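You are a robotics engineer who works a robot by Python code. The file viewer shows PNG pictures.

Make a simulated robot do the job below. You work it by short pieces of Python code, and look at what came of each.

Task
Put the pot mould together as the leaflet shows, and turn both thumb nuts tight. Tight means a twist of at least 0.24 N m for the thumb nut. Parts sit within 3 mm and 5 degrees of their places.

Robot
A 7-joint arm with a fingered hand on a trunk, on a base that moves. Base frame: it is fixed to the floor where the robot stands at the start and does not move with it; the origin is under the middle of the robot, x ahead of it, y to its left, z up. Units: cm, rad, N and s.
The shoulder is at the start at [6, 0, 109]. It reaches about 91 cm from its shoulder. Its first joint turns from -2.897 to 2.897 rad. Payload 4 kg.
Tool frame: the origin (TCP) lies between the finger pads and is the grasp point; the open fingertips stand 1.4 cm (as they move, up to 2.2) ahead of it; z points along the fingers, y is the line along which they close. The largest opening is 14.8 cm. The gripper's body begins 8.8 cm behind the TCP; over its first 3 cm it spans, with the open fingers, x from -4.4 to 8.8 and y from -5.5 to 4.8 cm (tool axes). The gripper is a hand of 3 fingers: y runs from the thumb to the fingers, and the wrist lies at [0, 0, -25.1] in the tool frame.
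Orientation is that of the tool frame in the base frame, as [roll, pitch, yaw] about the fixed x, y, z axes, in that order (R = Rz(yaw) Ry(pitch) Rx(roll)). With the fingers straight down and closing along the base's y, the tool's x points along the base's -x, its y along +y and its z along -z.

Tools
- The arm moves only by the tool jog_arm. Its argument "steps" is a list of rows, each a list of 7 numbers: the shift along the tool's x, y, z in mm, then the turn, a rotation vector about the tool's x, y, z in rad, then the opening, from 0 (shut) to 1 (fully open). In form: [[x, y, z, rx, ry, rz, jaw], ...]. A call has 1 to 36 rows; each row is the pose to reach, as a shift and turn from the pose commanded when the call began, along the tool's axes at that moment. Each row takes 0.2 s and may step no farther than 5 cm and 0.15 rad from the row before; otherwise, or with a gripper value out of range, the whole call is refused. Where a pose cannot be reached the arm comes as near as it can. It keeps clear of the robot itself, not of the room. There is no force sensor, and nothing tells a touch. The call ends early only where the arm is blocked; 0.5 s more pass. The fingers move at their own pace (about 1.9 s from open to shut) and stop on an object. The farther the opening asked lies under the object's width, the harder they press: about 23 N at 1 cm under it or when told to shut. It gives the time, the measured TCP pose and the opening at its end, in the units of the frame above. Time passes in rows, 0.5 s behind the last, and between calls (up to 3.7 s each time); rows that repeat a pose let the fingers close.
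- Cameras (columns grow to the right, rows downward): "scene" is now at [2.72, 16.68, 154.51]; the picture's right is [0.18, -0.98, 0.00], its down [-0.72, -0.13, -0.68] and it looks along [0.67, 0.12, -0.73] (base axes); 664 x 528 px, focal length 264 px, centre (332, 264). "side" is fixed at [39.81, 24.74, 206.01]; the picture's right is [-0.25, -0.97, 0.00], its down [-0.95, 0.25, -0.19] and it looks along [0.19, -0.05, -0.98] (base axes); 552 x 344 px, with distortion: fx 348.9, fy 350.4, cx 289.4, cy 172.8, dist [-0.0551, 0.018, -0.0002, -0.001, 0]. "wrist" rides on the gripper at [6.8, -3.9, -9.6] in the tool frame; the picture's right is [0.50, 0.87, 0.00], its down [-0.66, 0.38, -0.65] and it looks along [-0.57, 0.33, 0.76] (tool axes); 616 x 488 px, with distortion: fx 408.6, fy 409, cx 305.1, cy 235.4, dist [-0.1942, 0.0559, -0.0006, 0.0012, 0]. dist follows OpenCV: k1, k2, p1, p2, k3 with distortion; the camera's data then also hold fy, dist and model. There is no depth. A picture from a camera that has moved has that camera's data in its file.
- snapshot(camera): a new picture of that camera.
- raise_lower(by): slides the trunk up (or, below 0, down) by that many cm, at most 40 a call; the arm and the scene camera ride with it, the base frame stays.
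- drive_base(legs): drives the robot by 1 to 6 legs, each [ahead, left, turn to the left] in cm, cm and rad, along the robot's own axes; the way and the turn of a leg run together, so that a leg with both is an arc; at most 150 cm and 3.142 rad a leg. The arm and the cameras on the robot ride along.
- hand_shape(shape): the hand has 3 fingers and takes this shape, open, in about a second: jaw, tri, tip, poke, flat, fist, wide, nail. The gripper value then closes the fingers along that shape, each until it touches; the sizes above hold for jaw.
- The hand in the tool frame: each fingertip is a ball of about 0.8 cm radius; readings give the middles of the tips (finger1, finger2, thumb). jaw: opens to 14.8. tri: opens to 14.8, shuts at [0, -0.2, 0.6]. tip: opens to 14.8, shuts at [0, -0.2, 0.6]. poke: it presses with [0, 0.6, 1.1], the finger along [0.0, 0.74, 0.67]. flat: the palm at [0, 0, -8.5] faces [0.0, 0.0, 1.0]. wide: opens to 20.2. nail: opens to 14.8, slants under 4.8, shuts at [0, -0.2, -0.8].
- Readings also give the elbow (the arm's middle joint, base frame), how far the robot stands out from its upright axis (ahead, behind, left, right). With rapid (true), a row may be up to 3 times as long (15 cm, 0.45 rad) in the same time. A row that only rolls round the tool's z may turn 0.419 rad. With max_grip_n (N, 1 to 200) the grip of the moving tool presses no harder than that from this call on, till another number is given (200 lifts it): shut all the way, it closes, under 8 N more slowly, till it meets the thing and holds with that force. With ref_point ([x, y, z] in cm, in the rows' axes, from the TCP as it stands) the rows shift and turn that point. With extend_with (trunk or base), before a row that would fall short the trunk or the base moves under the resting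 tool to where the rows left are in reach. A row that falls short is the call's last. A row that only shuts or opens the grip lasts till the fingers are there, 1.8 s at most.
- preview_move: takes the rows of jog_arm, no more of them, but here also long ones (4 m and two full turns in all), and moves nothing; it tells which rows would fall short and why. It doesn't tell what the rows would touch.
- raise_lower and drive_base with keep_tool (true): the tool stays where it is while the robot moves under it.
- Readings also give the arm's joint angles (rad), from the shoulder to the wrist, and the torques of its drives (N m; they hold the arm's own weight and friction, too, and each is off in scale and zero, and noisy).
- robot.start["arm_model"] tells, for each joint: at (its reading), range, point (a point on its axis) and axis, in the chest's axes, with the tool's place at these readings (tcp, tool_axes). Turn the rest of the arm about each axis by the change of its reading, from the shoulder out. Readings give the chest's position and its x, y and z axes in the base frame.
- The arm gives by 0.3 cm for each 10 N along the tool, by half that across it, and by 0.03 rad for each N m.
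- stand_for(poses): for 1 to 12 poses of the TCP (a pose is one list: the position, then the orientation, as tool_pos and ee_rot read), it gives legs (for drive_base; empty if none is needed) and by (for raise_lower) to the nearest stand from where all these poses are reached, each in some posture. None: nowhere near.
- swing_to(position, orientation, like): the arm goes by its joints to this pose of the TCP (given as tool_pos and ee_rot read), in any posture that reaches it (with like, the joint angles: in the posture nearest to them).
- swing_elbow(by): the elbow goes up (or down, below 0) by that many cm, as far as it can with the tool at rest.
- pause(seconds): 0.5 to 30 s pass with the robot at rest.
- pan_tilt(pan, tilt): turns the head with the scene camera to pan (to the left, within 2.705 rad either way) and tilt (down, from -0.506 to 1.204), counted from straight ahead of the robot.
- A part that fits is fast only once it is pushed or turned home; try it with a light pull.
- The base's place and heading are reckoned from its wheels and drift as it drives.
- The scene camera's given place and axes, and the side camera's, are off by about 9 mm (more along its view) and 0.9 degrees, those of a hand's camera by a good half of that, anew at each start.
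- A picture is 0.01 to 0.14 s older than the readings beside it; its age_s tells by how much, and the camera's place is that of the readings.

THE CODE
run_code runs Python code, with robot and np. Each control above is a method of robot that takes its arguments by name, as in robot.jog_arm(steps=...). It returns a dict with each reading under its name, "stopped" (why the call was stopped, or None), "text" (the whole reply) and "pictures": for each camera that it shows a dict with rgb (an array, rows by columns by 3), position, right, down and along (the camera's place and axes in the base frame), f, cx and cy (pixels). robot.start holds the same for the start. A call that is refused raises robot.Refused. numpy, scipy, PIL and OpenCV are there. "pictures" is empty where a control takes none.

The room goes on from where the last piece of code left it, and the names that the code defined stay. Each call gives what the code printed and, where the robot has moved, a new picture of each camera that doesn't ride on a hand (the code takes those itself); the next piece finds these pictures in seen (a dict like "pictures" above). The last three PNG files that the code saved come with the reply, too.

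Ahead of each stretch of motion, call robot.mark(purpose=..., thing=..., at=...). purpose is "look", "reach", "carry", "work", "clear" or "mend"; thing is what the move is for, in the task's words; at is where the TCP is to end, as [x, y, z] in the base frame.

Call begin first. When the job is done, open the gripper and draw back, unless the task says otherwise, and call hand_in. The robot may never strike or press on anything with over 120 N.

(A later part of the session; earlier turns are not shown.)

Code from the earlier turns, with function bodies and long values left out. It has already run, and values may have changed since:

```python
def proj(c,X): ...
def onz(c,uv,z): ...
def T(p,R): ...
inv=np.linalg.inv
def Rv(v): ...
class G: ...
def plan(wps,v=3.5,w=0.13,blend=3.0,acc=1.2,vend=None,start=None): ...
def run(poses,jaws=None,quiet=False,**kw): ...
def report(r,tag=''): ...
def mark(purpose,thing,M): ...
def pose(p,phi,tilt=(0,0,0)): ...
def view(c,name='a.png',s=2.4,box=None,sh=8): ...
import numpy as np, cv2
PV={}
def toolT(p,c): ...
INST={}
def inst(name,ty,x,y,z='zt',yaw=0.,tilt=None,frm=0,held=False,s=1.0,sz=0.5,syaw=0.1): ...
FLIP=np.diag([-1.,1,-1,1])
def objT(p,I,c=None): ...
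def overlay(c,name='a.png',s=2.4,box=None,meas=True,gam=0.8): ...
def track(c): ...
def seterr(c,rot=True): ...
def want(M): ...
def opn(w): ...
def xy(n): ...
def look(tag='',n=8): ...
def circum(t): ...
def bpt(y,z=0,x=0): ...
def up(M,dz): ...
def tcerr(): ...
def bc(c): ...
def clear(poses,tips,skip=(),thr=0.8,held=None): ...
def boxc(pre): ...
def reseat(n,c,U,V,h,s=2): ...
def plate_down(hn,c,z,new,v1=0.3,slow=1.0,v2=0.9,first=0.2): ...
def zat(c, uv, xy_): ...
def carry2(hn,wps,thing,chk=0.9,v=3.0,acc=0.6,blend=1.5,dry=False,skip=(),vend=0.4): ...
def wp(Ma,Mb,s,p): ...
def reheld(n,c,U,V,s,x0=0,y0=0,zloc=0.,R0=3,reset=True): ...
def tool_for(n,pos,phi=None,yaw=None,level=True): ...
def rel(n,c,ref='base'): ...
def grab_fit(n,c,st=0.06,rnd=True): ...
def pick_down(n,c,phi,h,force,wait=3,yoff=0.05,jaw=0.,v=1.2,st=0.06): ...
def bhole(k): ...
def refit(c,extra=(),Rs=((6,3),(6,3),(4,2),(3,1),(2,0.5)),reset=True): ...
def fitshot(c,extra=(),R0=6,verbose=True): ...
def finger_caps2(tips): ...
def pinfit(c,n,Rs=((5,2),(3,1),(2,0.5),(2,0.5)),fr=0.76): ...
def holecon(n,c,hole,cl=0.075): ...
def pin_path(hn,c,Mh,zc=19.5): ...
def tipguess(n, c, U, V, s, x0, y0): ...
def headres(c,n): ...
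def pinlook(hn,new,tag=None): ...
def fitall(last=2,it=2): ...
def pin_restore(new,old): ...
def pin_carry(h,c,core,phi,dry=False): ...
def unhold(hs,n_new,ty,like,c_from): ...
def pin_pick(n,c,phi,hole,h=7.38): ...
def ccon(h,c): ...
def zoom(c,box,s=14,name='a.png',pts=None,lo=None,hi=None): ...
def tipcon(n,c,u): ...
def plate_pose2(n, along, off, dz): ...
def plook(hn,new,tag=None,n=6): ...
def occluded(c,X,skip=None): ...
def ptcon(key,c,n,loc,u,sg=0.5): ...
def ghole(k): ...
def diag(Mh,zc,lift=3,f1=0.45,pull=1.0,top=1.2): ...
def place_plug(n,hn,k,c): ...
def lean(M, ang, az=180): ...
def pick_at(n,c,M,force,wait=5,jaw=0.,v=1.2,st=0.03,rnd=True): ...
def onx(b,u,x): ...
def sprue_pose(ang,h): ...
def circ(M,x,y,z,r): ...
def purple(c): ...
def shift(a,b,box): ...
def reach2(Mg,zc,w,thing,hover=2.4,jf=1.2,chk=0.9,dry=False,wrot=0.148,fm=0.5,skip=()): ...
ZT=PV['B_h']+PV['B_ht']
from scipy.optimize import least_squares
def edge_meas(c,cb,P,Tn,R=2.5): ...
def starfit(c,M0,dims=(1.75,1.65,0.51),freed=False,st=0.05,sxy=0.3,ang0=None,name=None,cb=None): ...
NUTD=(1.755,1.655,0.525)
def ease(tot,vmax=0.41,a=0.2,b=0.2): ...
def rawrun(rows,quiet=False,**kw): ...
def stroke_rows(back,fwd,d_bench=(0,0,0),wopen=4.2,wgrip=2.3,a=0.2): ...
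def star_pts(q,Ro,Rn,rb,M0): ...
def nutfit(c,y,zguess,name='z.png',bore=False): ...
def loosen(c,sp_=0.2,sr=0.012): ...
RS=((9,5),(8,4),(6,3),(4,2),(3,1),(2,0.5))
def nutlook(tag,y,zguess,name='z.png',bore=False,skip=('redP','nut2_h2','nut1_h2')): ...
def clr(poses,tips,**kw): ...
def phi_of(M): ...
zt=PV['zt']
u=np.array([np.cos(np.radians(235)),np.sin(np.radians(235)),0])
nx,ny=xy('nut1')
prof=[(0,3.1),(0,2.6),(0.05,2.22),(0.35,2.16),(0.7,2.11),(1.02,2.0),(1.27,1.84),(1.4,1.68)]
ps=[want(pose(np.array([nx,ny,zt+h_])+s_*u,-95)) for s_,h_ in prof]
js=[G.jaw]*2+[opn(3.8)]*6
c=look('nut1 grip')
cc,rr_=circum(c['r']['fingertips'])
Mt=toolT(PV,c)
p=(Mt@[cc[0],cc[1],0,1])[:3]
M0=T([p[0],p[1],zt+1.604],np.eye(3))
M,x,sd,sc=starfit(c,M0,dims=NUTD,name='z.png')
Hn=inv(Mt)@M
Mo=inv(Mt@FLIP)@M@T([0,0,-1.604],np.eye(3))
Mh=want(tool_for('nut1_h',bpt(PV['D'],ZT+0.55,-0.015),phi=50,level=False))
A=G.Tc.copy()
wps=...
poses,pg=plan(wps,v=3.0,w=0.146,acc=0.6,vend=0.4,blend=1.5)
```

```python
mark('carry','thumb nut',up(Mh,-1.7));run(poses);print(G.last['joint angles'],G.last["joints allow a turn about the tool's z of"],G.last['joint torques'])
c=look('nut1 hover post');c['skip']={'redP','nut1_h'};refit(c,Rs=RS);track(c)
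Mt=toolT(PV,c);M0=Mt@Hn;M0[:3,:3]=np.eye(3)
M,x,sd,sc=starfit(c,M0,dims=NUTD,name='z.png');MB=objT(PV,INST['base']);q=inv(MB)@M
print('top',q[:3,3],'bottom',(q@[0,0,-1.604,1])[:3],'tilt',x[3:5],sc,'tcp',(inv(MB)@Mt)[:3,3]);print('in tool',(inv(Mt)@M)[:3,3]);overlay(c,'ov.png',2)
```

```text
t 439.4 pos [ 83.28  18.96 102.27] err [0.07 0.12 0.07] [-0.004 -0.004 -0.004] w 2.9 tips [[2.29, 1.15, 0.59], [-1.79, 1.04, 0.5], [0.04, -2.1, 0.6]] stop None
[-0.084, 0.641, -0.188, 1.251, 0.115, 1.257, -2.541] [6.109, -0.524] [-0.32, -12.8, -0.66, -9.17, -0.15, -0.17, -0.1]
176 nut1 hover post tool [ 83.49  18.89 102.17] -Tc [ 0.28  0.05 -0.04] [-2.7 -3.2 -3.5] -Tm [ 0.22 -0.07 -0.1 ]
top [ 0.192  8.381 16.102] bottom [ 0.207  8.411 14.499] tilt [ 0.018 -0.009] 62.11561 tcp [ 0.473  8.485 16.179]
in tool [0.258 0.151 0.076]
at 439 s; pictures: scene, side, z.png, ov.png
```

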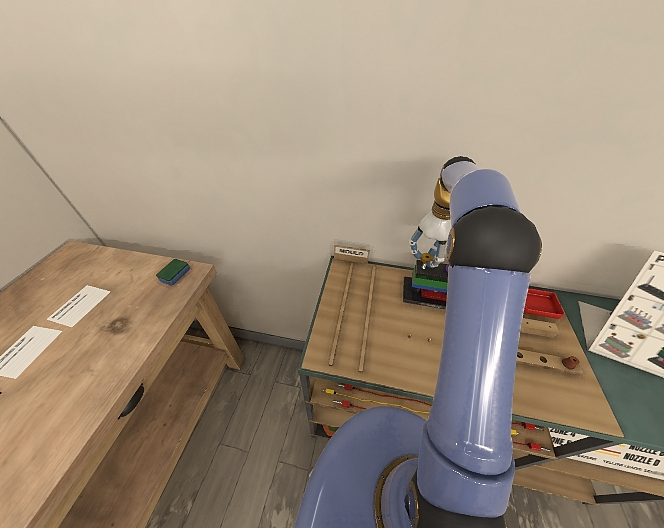

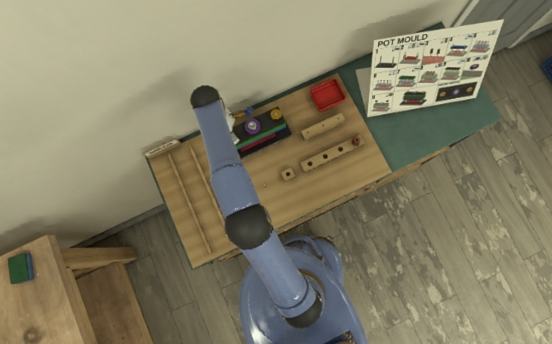

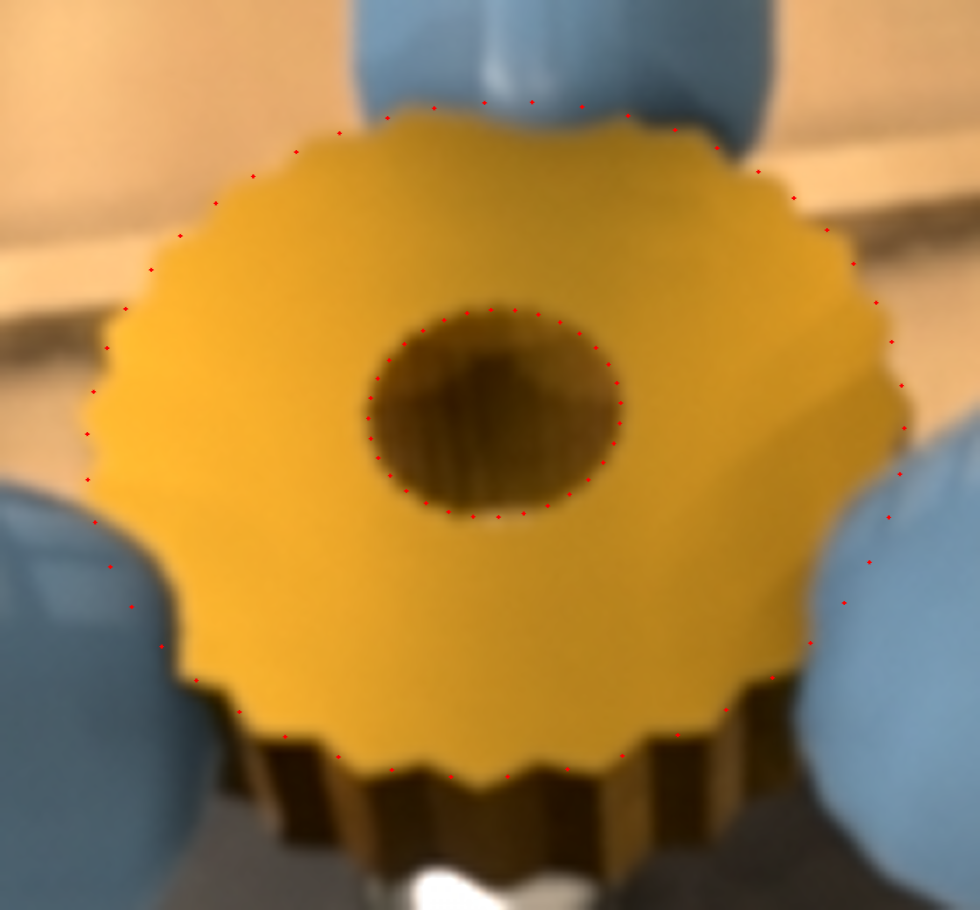

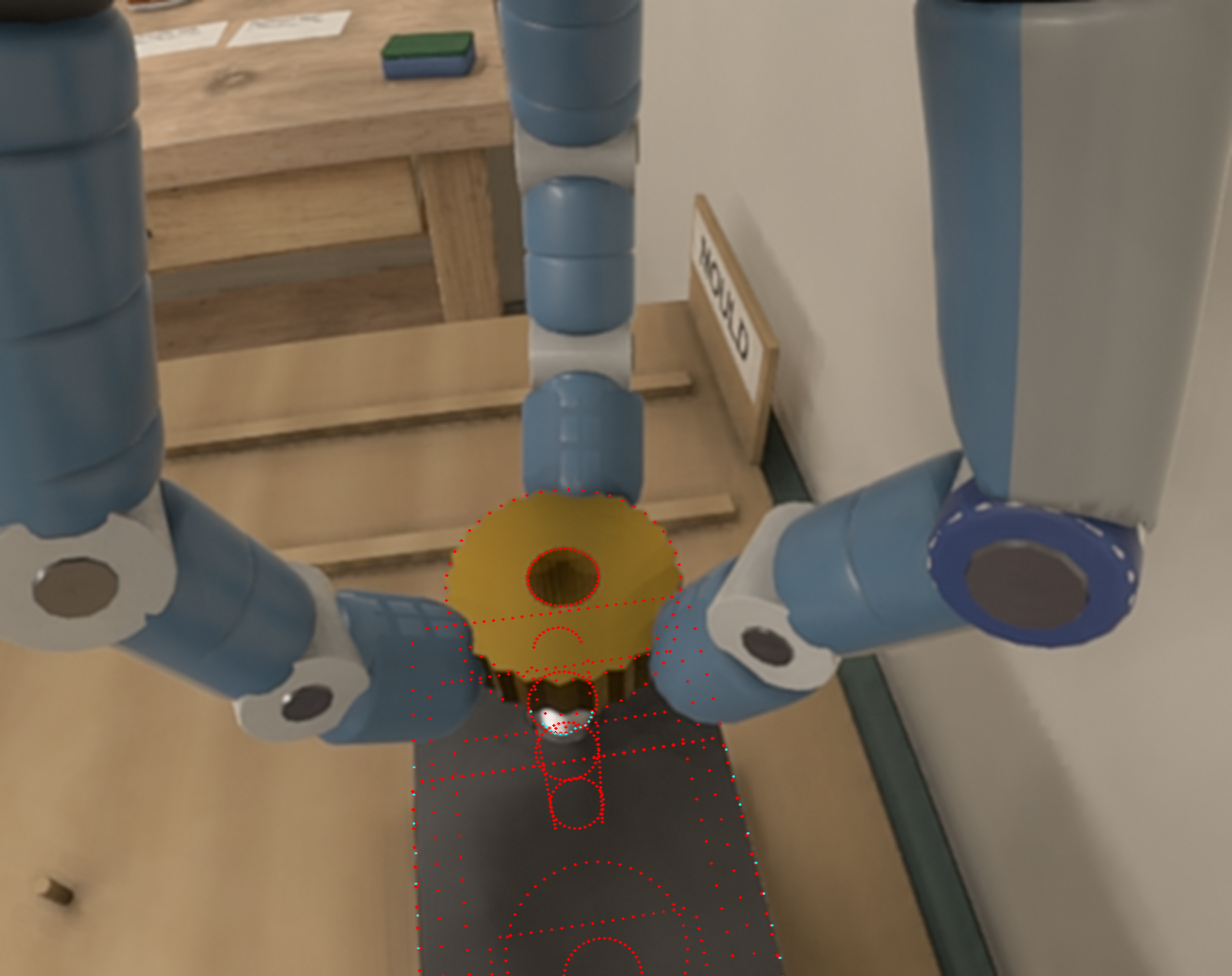

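```python
def postpts(c,y):
    cb=bc(c);MB=objT(PV,INST['base']);MT=objT(PV,INST['topP'])
    ys=np.linspace(0,9,19)
    E=[(MT@np.c_[0*ys+s*PV['tp_W']/2,ys,0*ys+PV['tp_h'],0*ys+1].T).T[:,:3] for s in(-1,1)]
    return np.vstack([proj(cb,circ(MB,0,y,12.15,0.484)),proj(cb,circ(MB,-0.03,y,12.17,0.69))]+[proj(cb,e) for e in E])
zoom(c,(250,330,315,385),s=16,name='z.png',pts=postpts(c,PV['D']),lo=20,hi=200)
zoom(c,(190,330,410,487),s=5,name='z2.png',pts=postpts(c,PV['D']),lo=20,hi=200)
zoom(G.shots[164],(260,325,325,380),s=16,name='z3.png',pts=postpts(G.shots[164],-PV['D']),lo=20,hi=200)
```

```text
at 439 s; pictures: z.png, z2.png, z3.png
```

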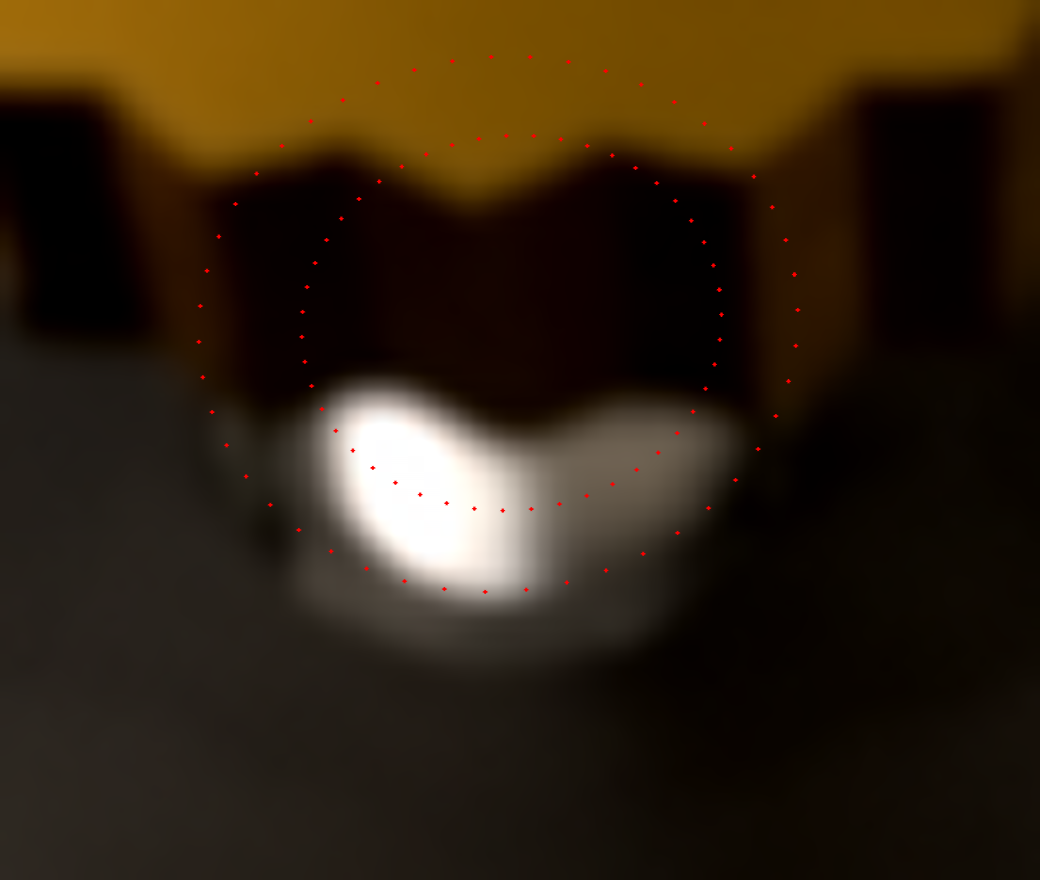

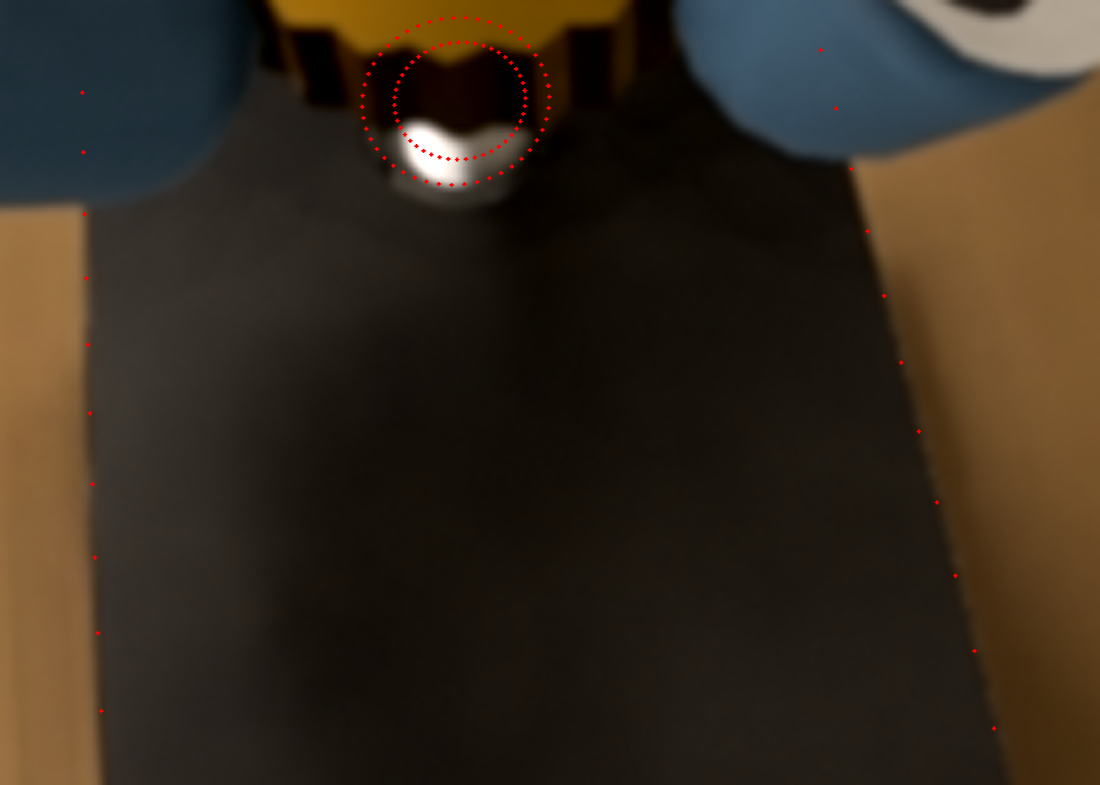

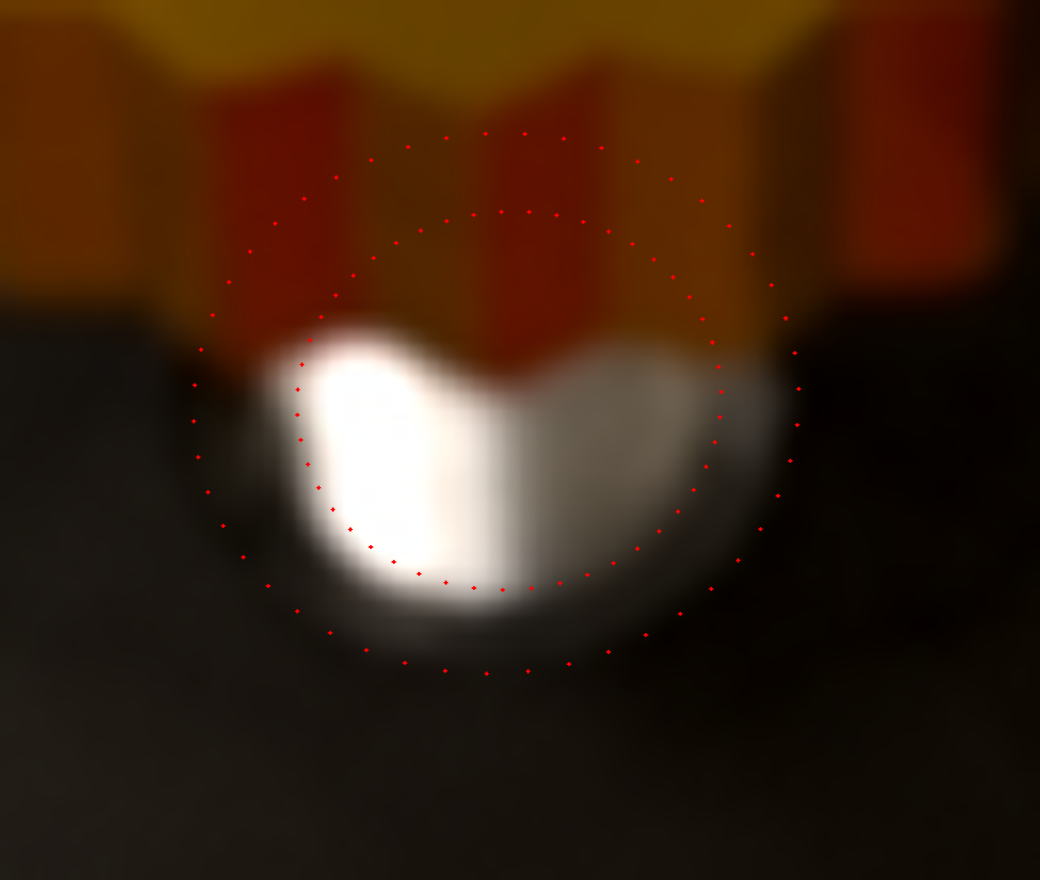

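```python
cb=bc(c);uv0=proj(cb,bpt(PV['D'],12.15)[None])[0]
uv1=uv0-np.array([1.3,4.9])
pp=onz(cb,uv1,zt+12.15);ppl=(inv(MB)@[*pp,1])[:3];print('post in this shot',ppl)
nb=(q@[0,0,-1.604,1])[:3];print('nut bottom',nb,'corr',ppl[:2]+[-0.02,-0.01]-nb[:2])
print('tool err if shot is shifted',(toolT(PV,c)[:3,3]-c['Tc'][:3,3])-(pp-bpt(PV['D'],12.15)))
```

```text
post in this shot [ 0.022  8.289 12.15 ]
nut bottom [ 0.207  8.411 14.499] corr [-0.205 -0.132]
tool err if shot is shifted [ 0.263  0.255 -0.037]
at 439 s; pictures: none, as the robot has not moved
```

```python
d=MB[:3,:3]@np.array([-0.2,-0.135,0])
Ma=G.Tc.copy();Ma[:3,3]+=d;Ma[2,3]-=0.12
ps=[Ma]+[up(Ma,-s) for s in (0.15,0.33,0.53,0.75)]
r=run(ps);print(r['joint torques'])
c=look('nut1 on post');c['skip']={'redP','nut1_h'};fitshot(c);track(c)
Mt=toolT(PV,c);M0=Mt@Hn;M0[:3,:3]=np.eye(3)
M,x,sd,sc=starfit(c,M0,dims=NUTD,name='z.png');q=inv(MB)@M
print('top',q[:3,3],'bottom',(q@[0,0,-1.604,1])[:3],'tilt',x[3:5],sc,'tcp',(inv(MB)@Mt)[:3,3]);print('in tool',(inv(Mt)@M)[:3,3])
```

```text
t 440.7 pos [ 83.12  18.8  101.29] err [ 0.11  0.09 -0.04] [-0.004 -0.004 -0.004] w 2.91 tips [[2.08, 1.22, 0.55], [-1.79, 1.04, 0.5], [0.04, -2.1, 0.6]] stop None
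[-0.38, -12.72, -0.55, -8.92, -0.13, -0.2, -0.08]
177 nut1 on post tool [ 83.22  18.82 101.3 ] -Tc [ 0.21  0.12 -0.03] [-3.1 -3.6 -3. ] -Tm [0.1  0.02 0.01]
top [-0.047  8.32  15.261] bottom [-0.041  8.336 13.657] tilt [ 0.01  -0.004] 59.927685 tcp [ 0.204  8.417 15.313]
in tool [0.235 0.132 0.051]
at 441 s; pictures: scene, side, z.png
```

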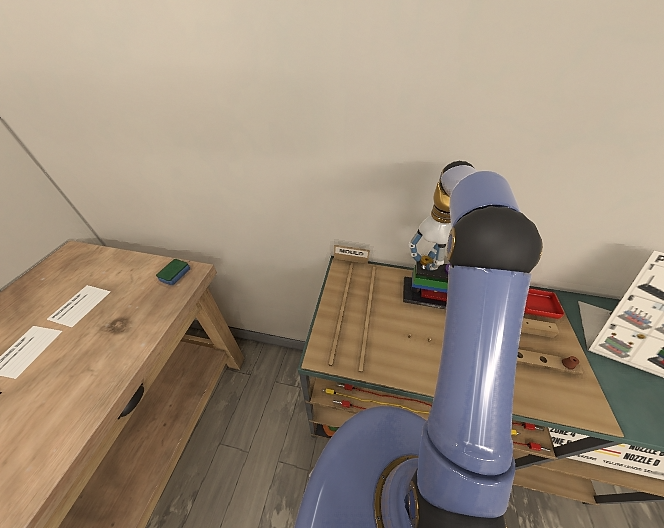

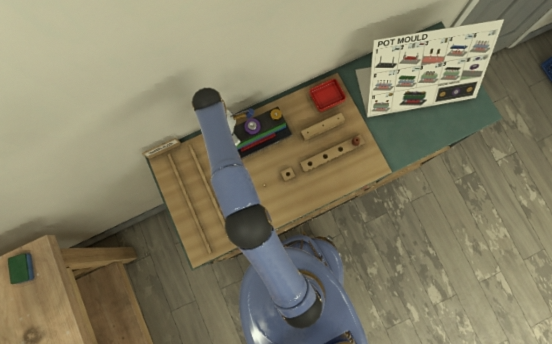

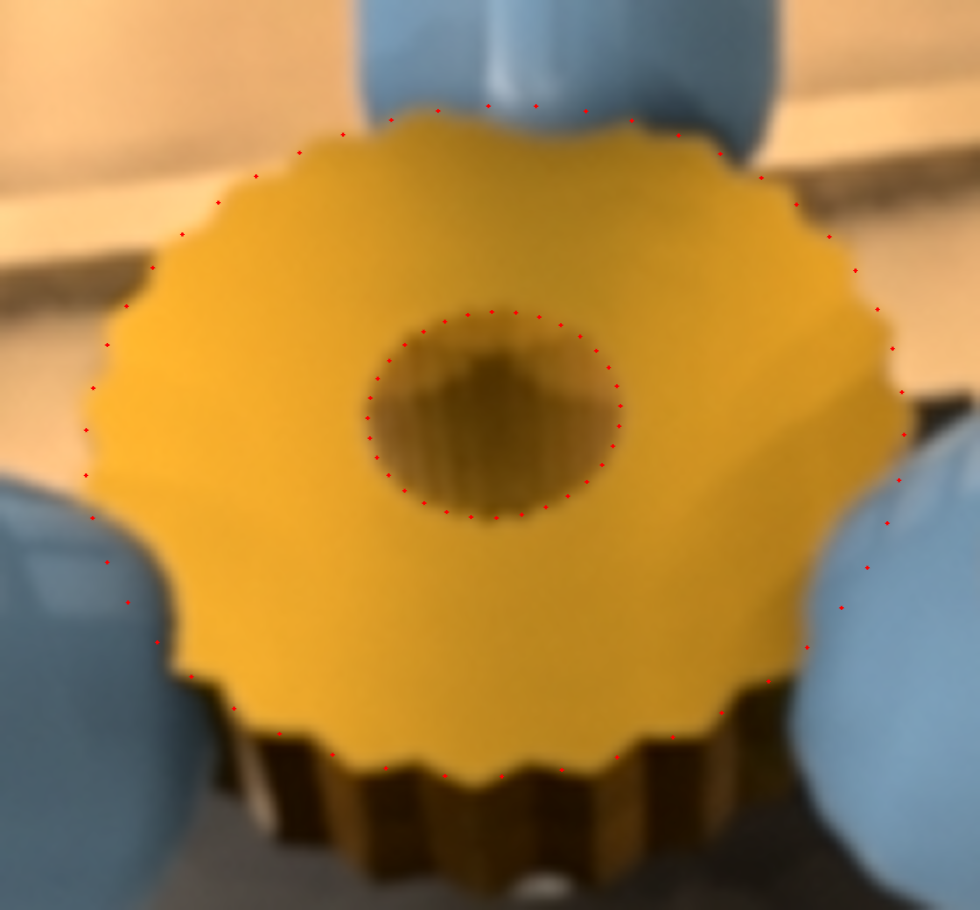

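```python
A=G.Tc.copy();r=run([up(A,-s) for s in (0.25,0.55,0.8,0.98,1.1)]);print(r['joint torques'])
c=look('nut1 on thread');c['skip']={'redP','nut1_h'};fitshot(c);track(c)
Mt=toolT(PV,c);M0=Mt@Hn;M0[:3,:3]=np.eye(3)
M,x,sd,sc=starfit(c,M0,dims=NUTD,name='z.png');q=inv(MB)@M
print('top',q[:3,3],'bottom',(q@[0,0,-1.604,1])[:3],'tilt',x[3:5],sc,'tcp',(inv(MB)@Mt)[:3,3]);Hn2=inv(Mt)@M;print('in tool',Hn2[:3,3]);overlay(c,'ov.png',2)
```

```text
t 442.0 pos [ 83.09  18.84 100.33] err [0.08 0.13 0.1 ] [-0.003 -0.008 -0.004] w 2.93 tips [[2.03, 1.07, 0.58], [-1.86, 0.99, 0.58], [0.04, -2.1, 0.6]] stop None
[0.02, -10.08, -0.49, -4.95, -0.37, 0.85, -0.06]
178 nut1 on thread tool [ 83.21  18.82 100.3 ] -Tc [0.2  0.11 0.06] [-2.9 -7.1 -3.4] -Tm [ 0.12 -0.02 -0.03]
top [-0.007  8.334 14.295] bottom [ 0.001  8.34  12.691] tilt [ 0.004 -0.005] 61.51152 tcp [ 0.188  8.414 14.31 ]
in tool [0.185 0.1   0.014]
at 442 s; pictures: scene, side, z.png, ov.png
```

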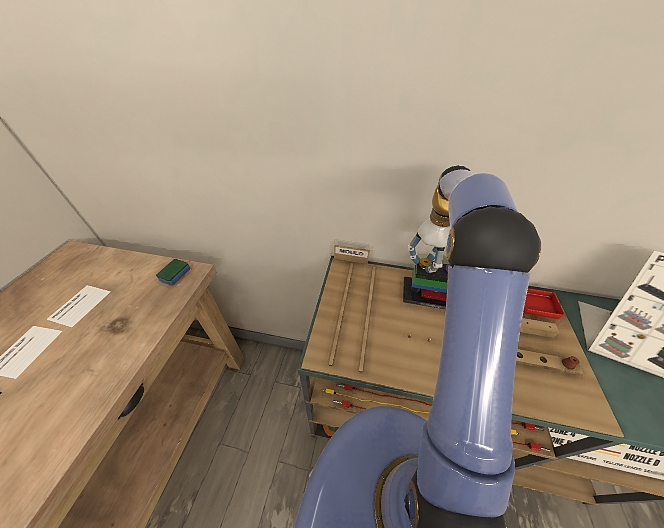

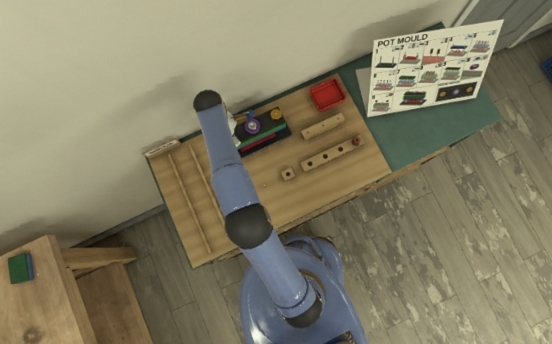

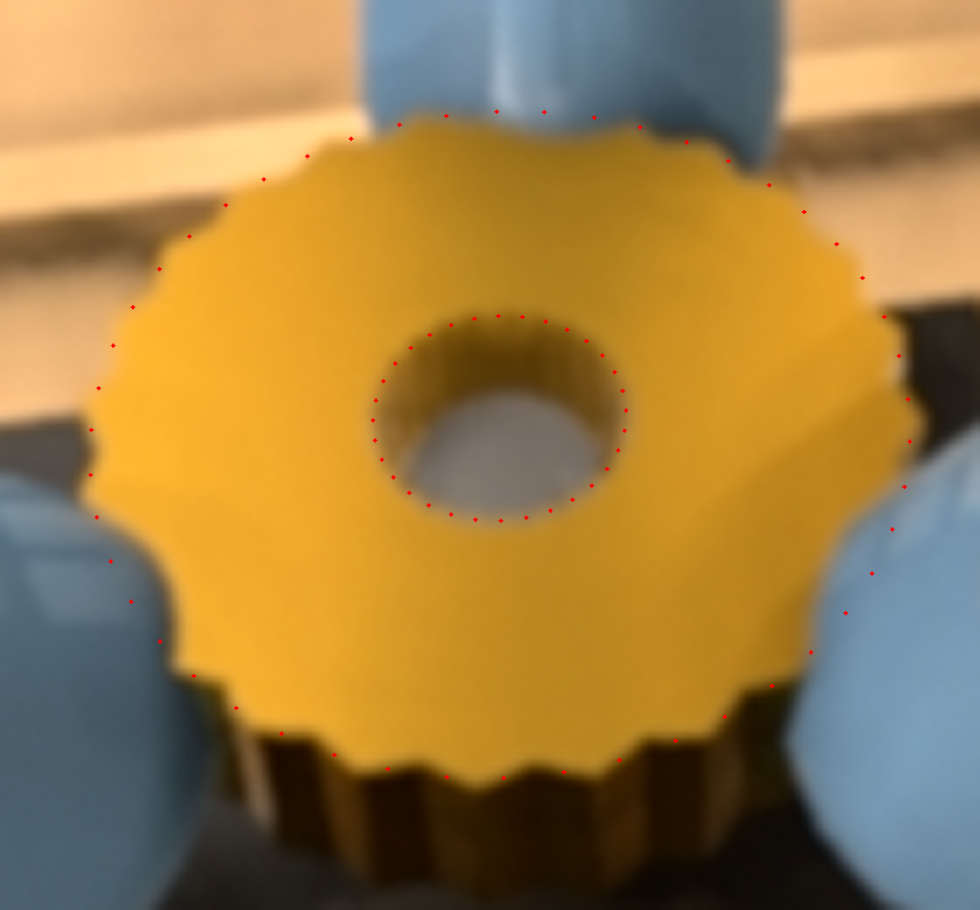

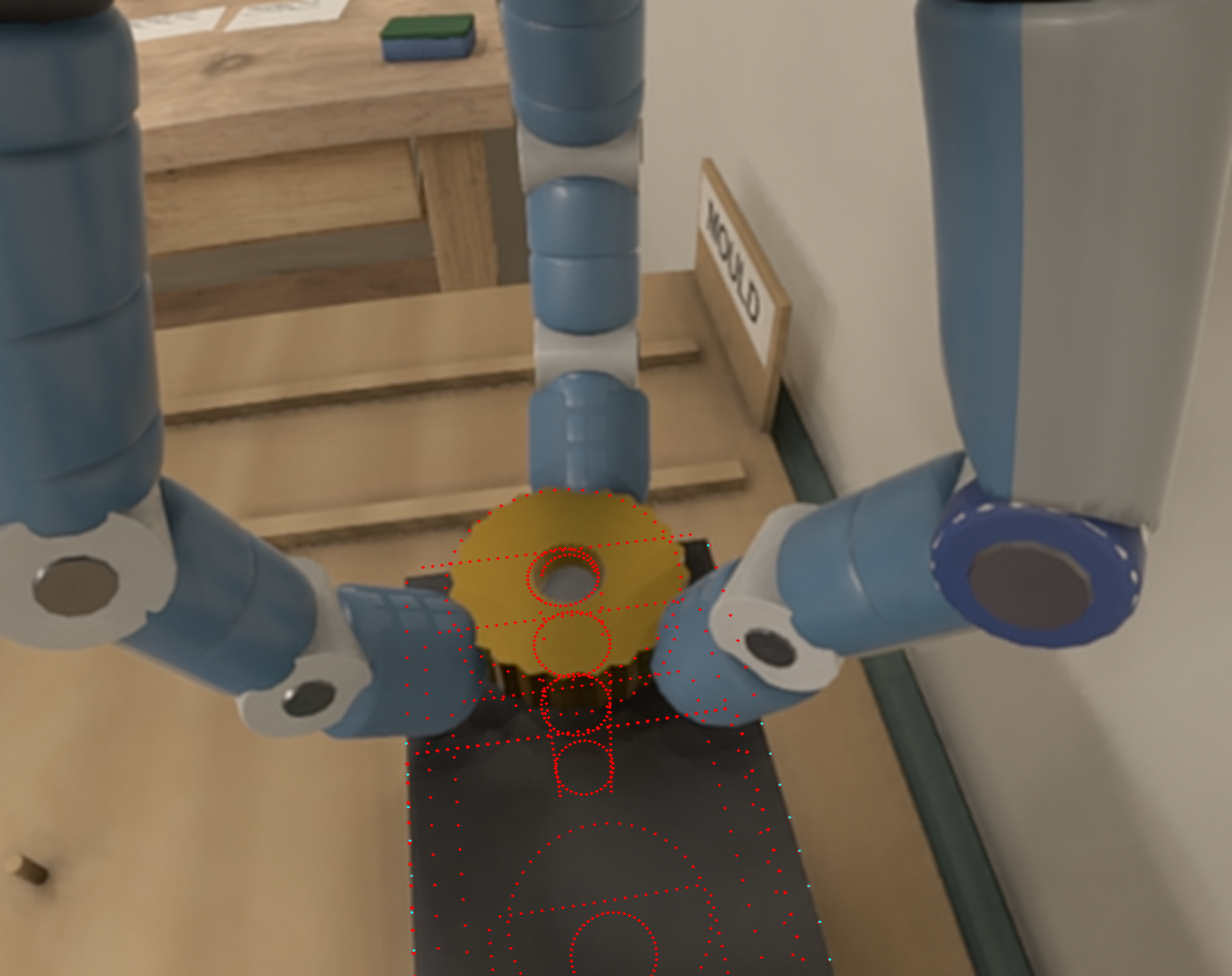

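```python
def rawrun(rows,quiet=False,**kw):
    rows=[[float(v) for v in r_] for r_ in rows]
    r=robot.jog_arm(steps=rows,**kw);e=rows[-1];p=np.array(kw.get('ref_point',[0,0,0]),float)
    G.Tc=G.Tc@T(p+np.array(e[:3])/10,Rv(np.array(e[3:6])))@T(-p,np.eye(3));G.jaw=e[6];G.last=r;G.log.append((G.Tc.copy(),{k:v for k,v in r.items() if k!='pictures'}))
    if r['stopped']: print('STOPPED',r['text']);report(r);raise RuntimeError('stopped')
    if not quiet: report(r);print('   J',r['joint angles'],'tq',r['joint torques'],'out',r['stands out'][0])
    return r
d=G.Tc[:3,:3].T@np.array([0.075,0.025,0])*10
rows=[[*d,0,0,t,G.jaw] for t in ease(5.65,a=0.14,b=0.22)]
mark('work','thumb nut',G.Tc)
refp=[0.21,0.12,0.]
try: r=rawrun(rows,ref_point=refp)
except robot.Refused as e:
    print('refused',e);r=rawrun(rows,ref_point=refp,rapid=True)
def postdepth(c,M,d0):
    cb=bc(c);ab=np.linspace(0,2*np.pi,32,endpoint=False);dd=d0
    for R in (3,2,1.5):
        def pts(d,r_): return (M@np.c_[r_*np.cos(ab),r_*np.sin(ab),0*ab-d,0*ab+1].T).T[:,:3]
        Tn=np.c_[-np.sin(ab),np.cos(ab),0*ab]@M[:3,:3].T
        v=cb['position']-M[:3,3];v[2]=0;v/=np.linalg.norm(v);far=(np.c_[np.cos(ab),np.sin(ab),0*ab]@M[:3,:3].T)@v
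        sel=far<-0.3 if dd>0.05 else (far>-0.2 if dd<-0.1 else far<2)
        m,n,w=edge_meas(c,cb,pts(dd,0.405),Tn,R)
        s=least_squares(lambda x:(w*((proj(cb,pts(x[0],0.405))-m)*n).sum(1)/0.3)[sel],[dd],loss='cauchy');dd=s.x[0]
    return dd
def nutlook2(tag,y,dguess,name='z.png'):
    c=look(tag);c['skip']={'redP','nut1_h','nutR'};fitshot(c);Mt=toolT(PV,c);MB=objT(PV,INST['base'])
    cc,_=circum(c['r']['fingertips']);p=(Mt@[cc[0],cc[1],0,1])[:3];p[2]=PV['zt']+13.995+dguess
    M,x,sd,sc=starfit(c,T(p,np.eye(3)),dims=(NUTD[0],NUTD[1],0.),name=name);q=inv(MB)@M;c['nutM']=M;c['nutang']=np.degrees(x[5])%15
    print('top',q[:3,3].round(3),'depth %.3f'%postdepth(c,M,dguess),'ang %.1f'%c['nutang'],'tilt',x[3:5].round(3),'sc %.0f'%sc,'tcp-nut',(Mt[:3,3]-M[:3,3]).round(3));return c
c=nutlook2('nut1 turn 1',PV['D'],0.24)
for i,dg in ((168,0.37),(170,0.23),(171,0.1),(172,-0.03),(173,-0.16)): print(i,round(postdepth(G.shots[i],MB@G.shots[i]['nut'],dg),3))
```

```text
t 445.6 pos [ 83.02  19.06 100.27] err [0.03 0.21 0.04] [-0.    -0.003 -0.   ] w 2.91 tips [[2.12, 1.21, 0.62], [-1.79, 1.05, 0.55], [0.03, -2.05, 0.58]] stop None
   J [-0.613, 1.009, -1.288, 1.309, 0.955, 1.478, 2.621] tq [-0.59, -11.6, -4.98, -5.44, 0.04, 0.31, -0.05] out 67.0
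top [ 0.039  8.513 14.152] depth 0.247 ang 11.5 tilt [0.009 0.005] sc 35 tcp-nut [0.125 0.203 0.047]
168 0.392
170 0.249
171 0.115
172 -0.018
173 -0.165
at 446 s; pictures: scene, side, z.png
```

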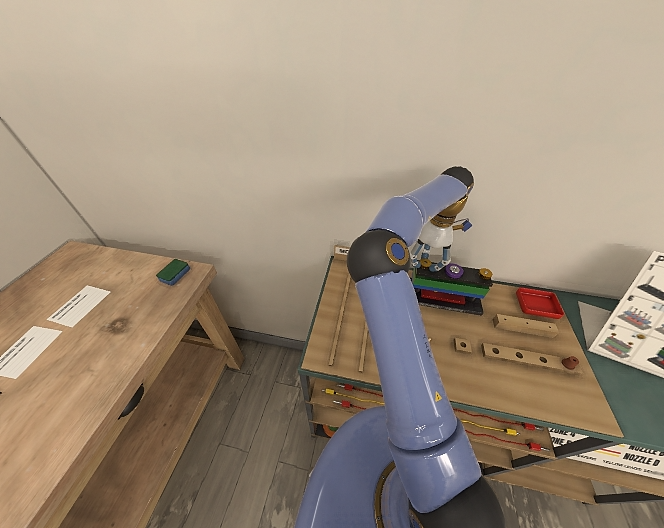

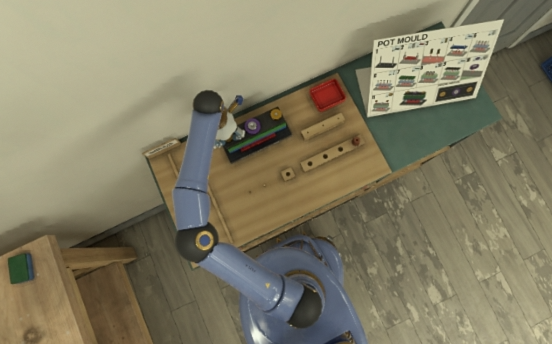

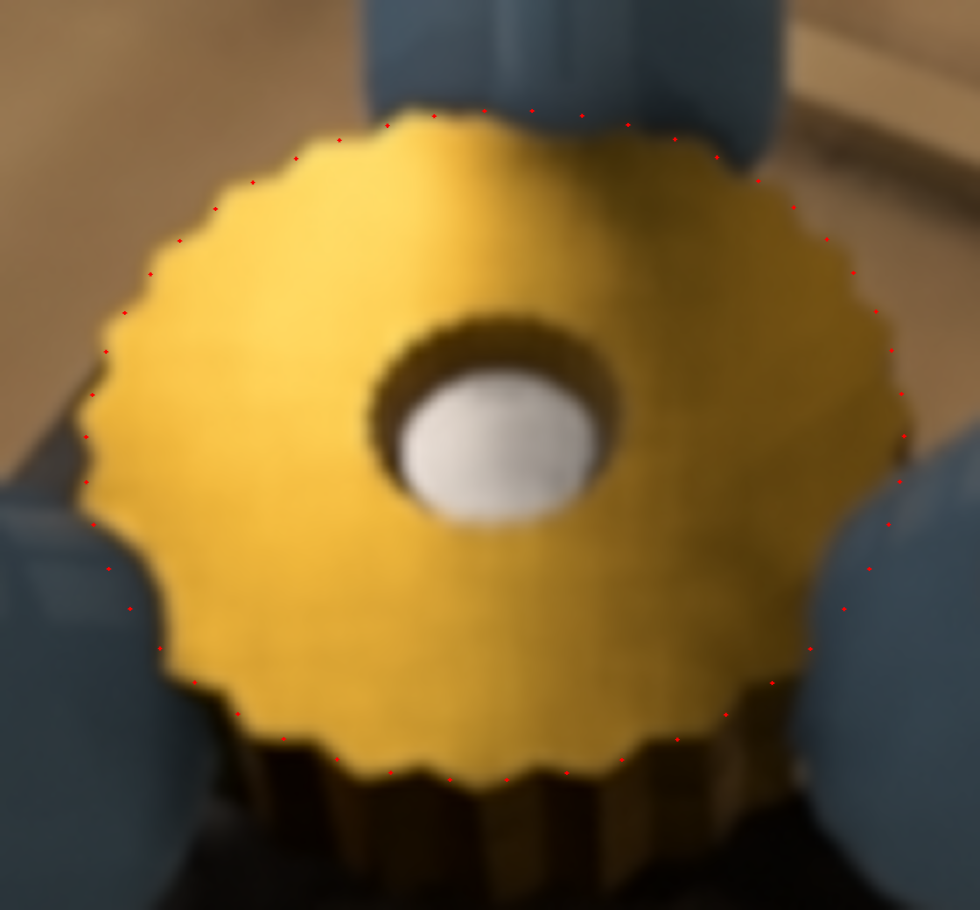

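```python
r=rawrun(stroke_rows(5.65,5.65,(-0.10,-0.19,-0.01)))
c=nutlook2('nut1 turn 2',PV['D'],0.11)
```

```text
t 454.4 pos [ 82.95  18.83 100.24] err [0.06 0.17 0.02] [-0.    -0.003 -0.002] w 3.04 tips [[1.9, 1.12, 0.59], [-1.97, 1.08, 0.51], [0.06, -2.21, 0.5]] stop None
   J [-0.611, 1.009, -1.288, 1.314, 0.956, 1.475, 2.618] tq [-0.83, -12.67, -6.22, -7.0, 0.15, -0.38, -0.07] out 67.1
top [ 0.004  8.507 14.09 ] depth 0.116 ang 2.4 tilt [0.008 0.002] sc 34 tcp-nut [0.043 0.019 0.031]
at 454 s; pictures: scene, side, z.png
```

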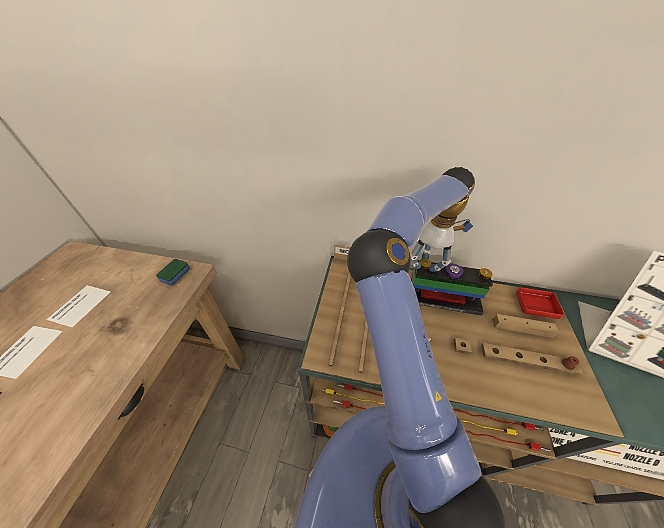

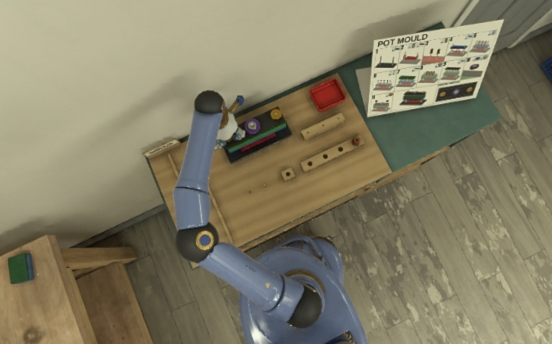

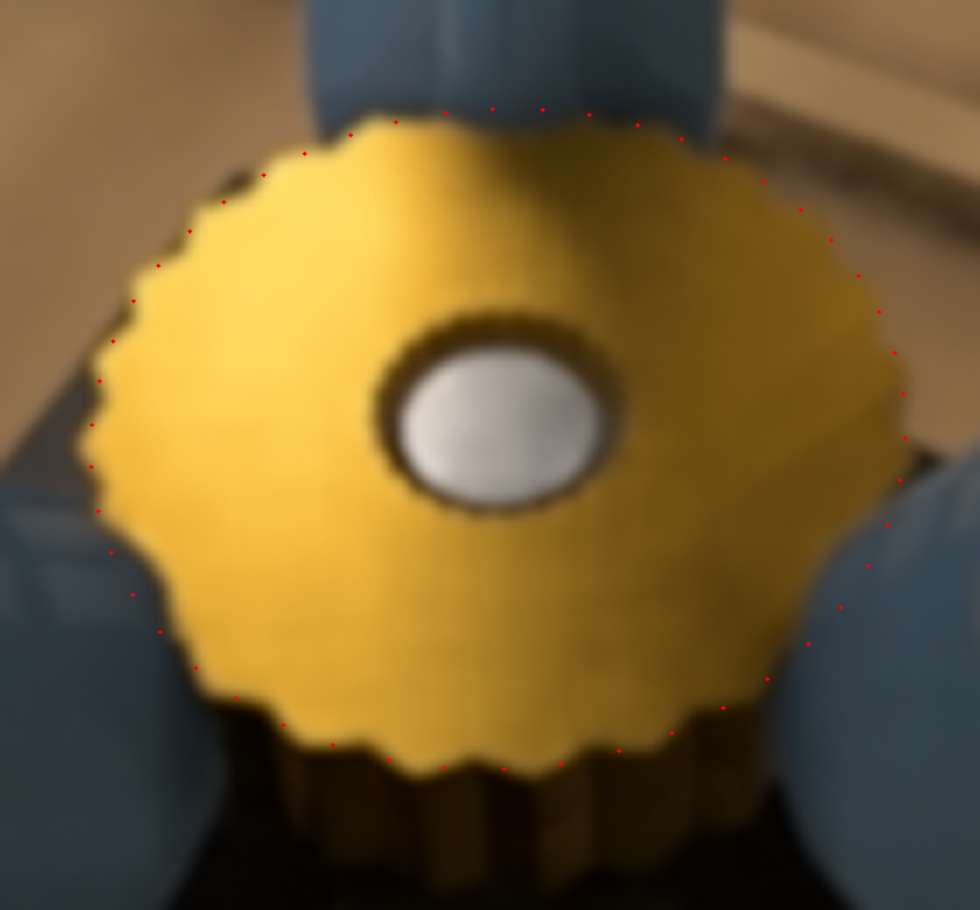

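```python
r=rawrun(stroke_rows(5.65,5.65,(-0.02,-0.01,-0.18)))
c=nutlook2('nut1 turn 3',PV['D'],-0.02,name=None)
assert abs(r['joint torques'][6]+0.08)<0.12
r=rawrun(stroke_rows(5.65,5.65,(0,0,-0.137)))
c=nutlook2('nut1 turn 4',PV['D'],-0.155);overlay(c,'ov.png',2)
```

```text
t 463.2 pos [82.94 18.8  99.92] err [ 0.07  0.15 -0.12] [ 0.004 -0.003 -0.002] w 3.07 tips [[1.9, 1.12, 0.59], [-1.99, 1.11, 0.63], [0.02, -2.25, 0.44]] stop None
   J [-0.613, 1.014, -1.292, 1.323, 0.965, 1.471, 2.609] tq [-0.37, -13.49, -6.4, -7.84, 0.39, -0.46, -0.06] out 67.0
top [ 0.02   8.516 13.894] depth -0.018 ang 5.5 tilt [0.008 0.006] sc 40 tcp-nut [ 0.007 -0.008 -0.043]
 t 472.1 pos [82.98 18.75 99.76] err [ 0.11  0.1  -0.14] [-0.001 -0.003 -0.003] w 3.09 tips [[1.88, 1.19, 0.47], [-2.09, 1.13, 0.49], [-0.07, -2.21, 0.57]] stop None
   J [-0.613, 1.012, -1.286, 1.323, 0.96, 1.468, 2.613] tq [-0.39, -12.86, -6.11, -7.23, 0.26, -0.4, -0.05] out 67.0
top [ 0.012  8.508 13.822] depth -0.162 ang 1.7 tilt [0.003 0.006] sc 36 tcp-nut [ 0.008 -0.046 -0.04 ]
at 472 s; pictures: scene, side, z.png, ov.png
```

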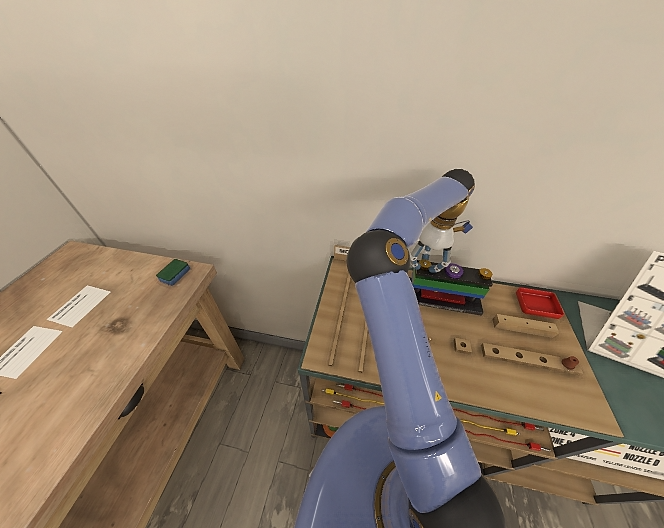

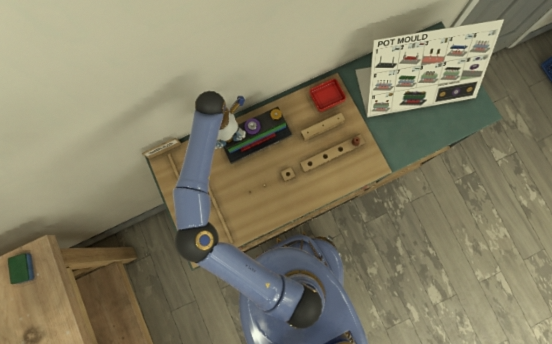

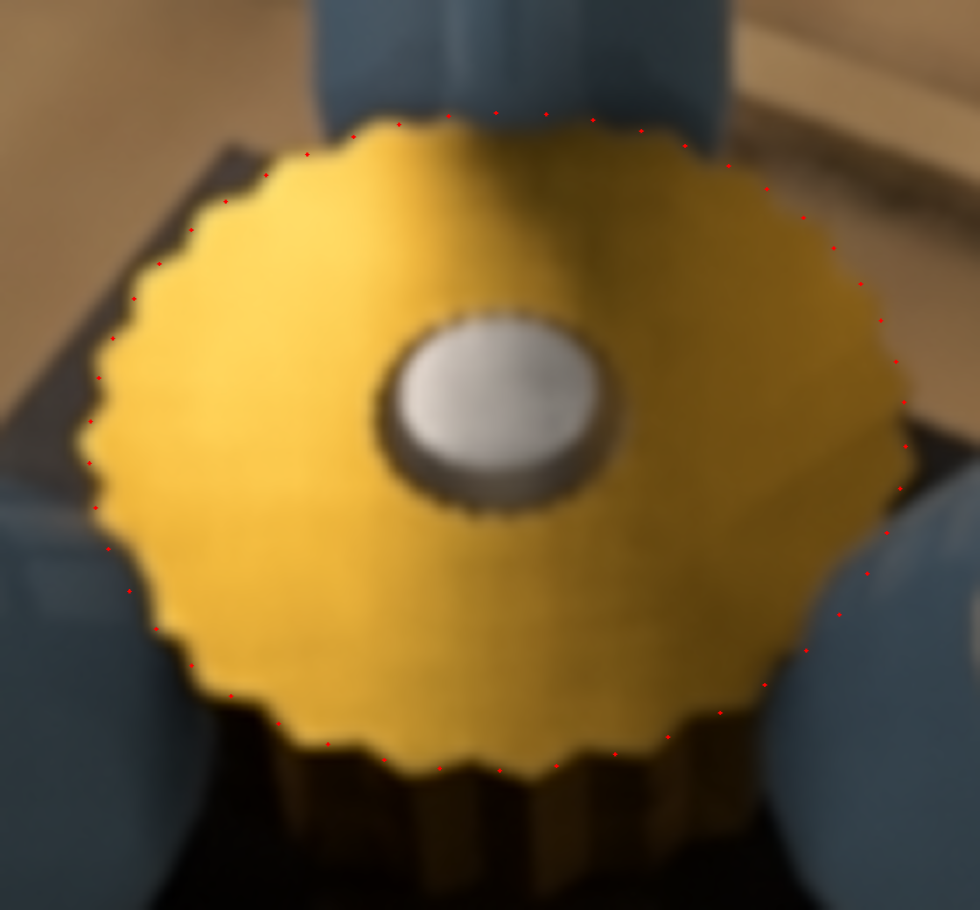

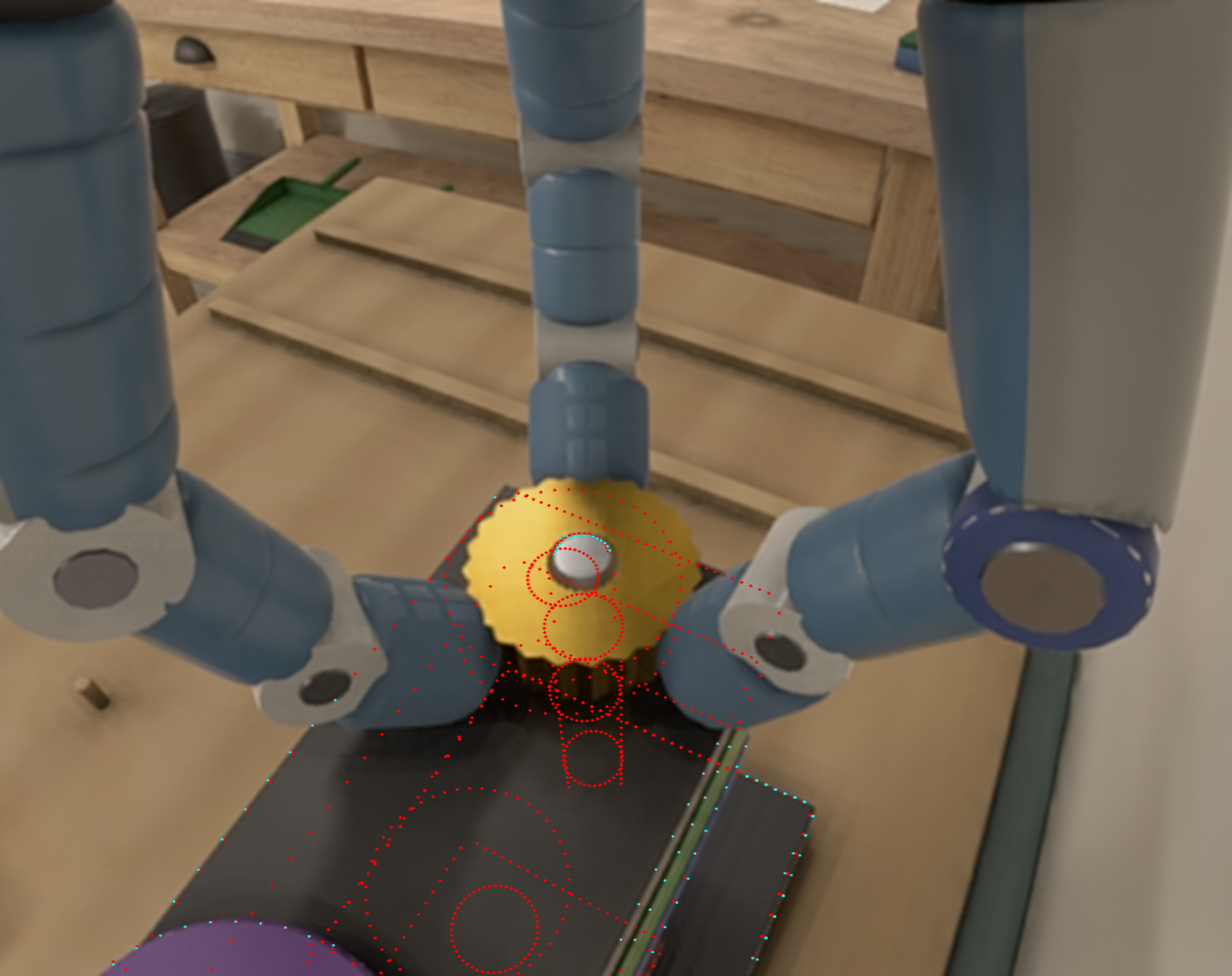

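```python
J7Z=np.mean([r_['joint torques'][6] for _,r_ in G.log[-30:]]);print('J7 zero',J7Z,np.std([r_['joint torques'][6] for _,r_ in G.log[-30:]]))
r=rawrun(stroke_rows(4.8,1.5,(0,0.02,-0.13),wgrip=0),max_grip_n=12)
c=nutlook2('nut1 turn 5',PV['D'],-0.2)
```

```text
J7 zero -0.07899999999999999 0.019891371663780924
 t 478.6 pos [83.   18.82 99.67] err [ 0.13  0.15 -0.1 ] [ 0.003 -0.006 -0.002] w 3.07 tips [[2.02, 1.09, 0.56], [-2.09, 1.13, 0.49], [-0.07, -2.21, 0.57]] stop None
   J [-0.379, 0.738, -0.695, 1.323, 0.475, 1.243, -0.424] tq [0.04, -12.49, -3.02, -9.24, -0.11, -0.46, -0.08] out 65.3
top [-0.094  8.563 13.923] depth -0.173 ang 11.6 tilt [0.013 0.003] sc 36 tcp-nut [ 0.007 -0.073 -0.172]
at 479 s; pictures: scene, side, z.png
```

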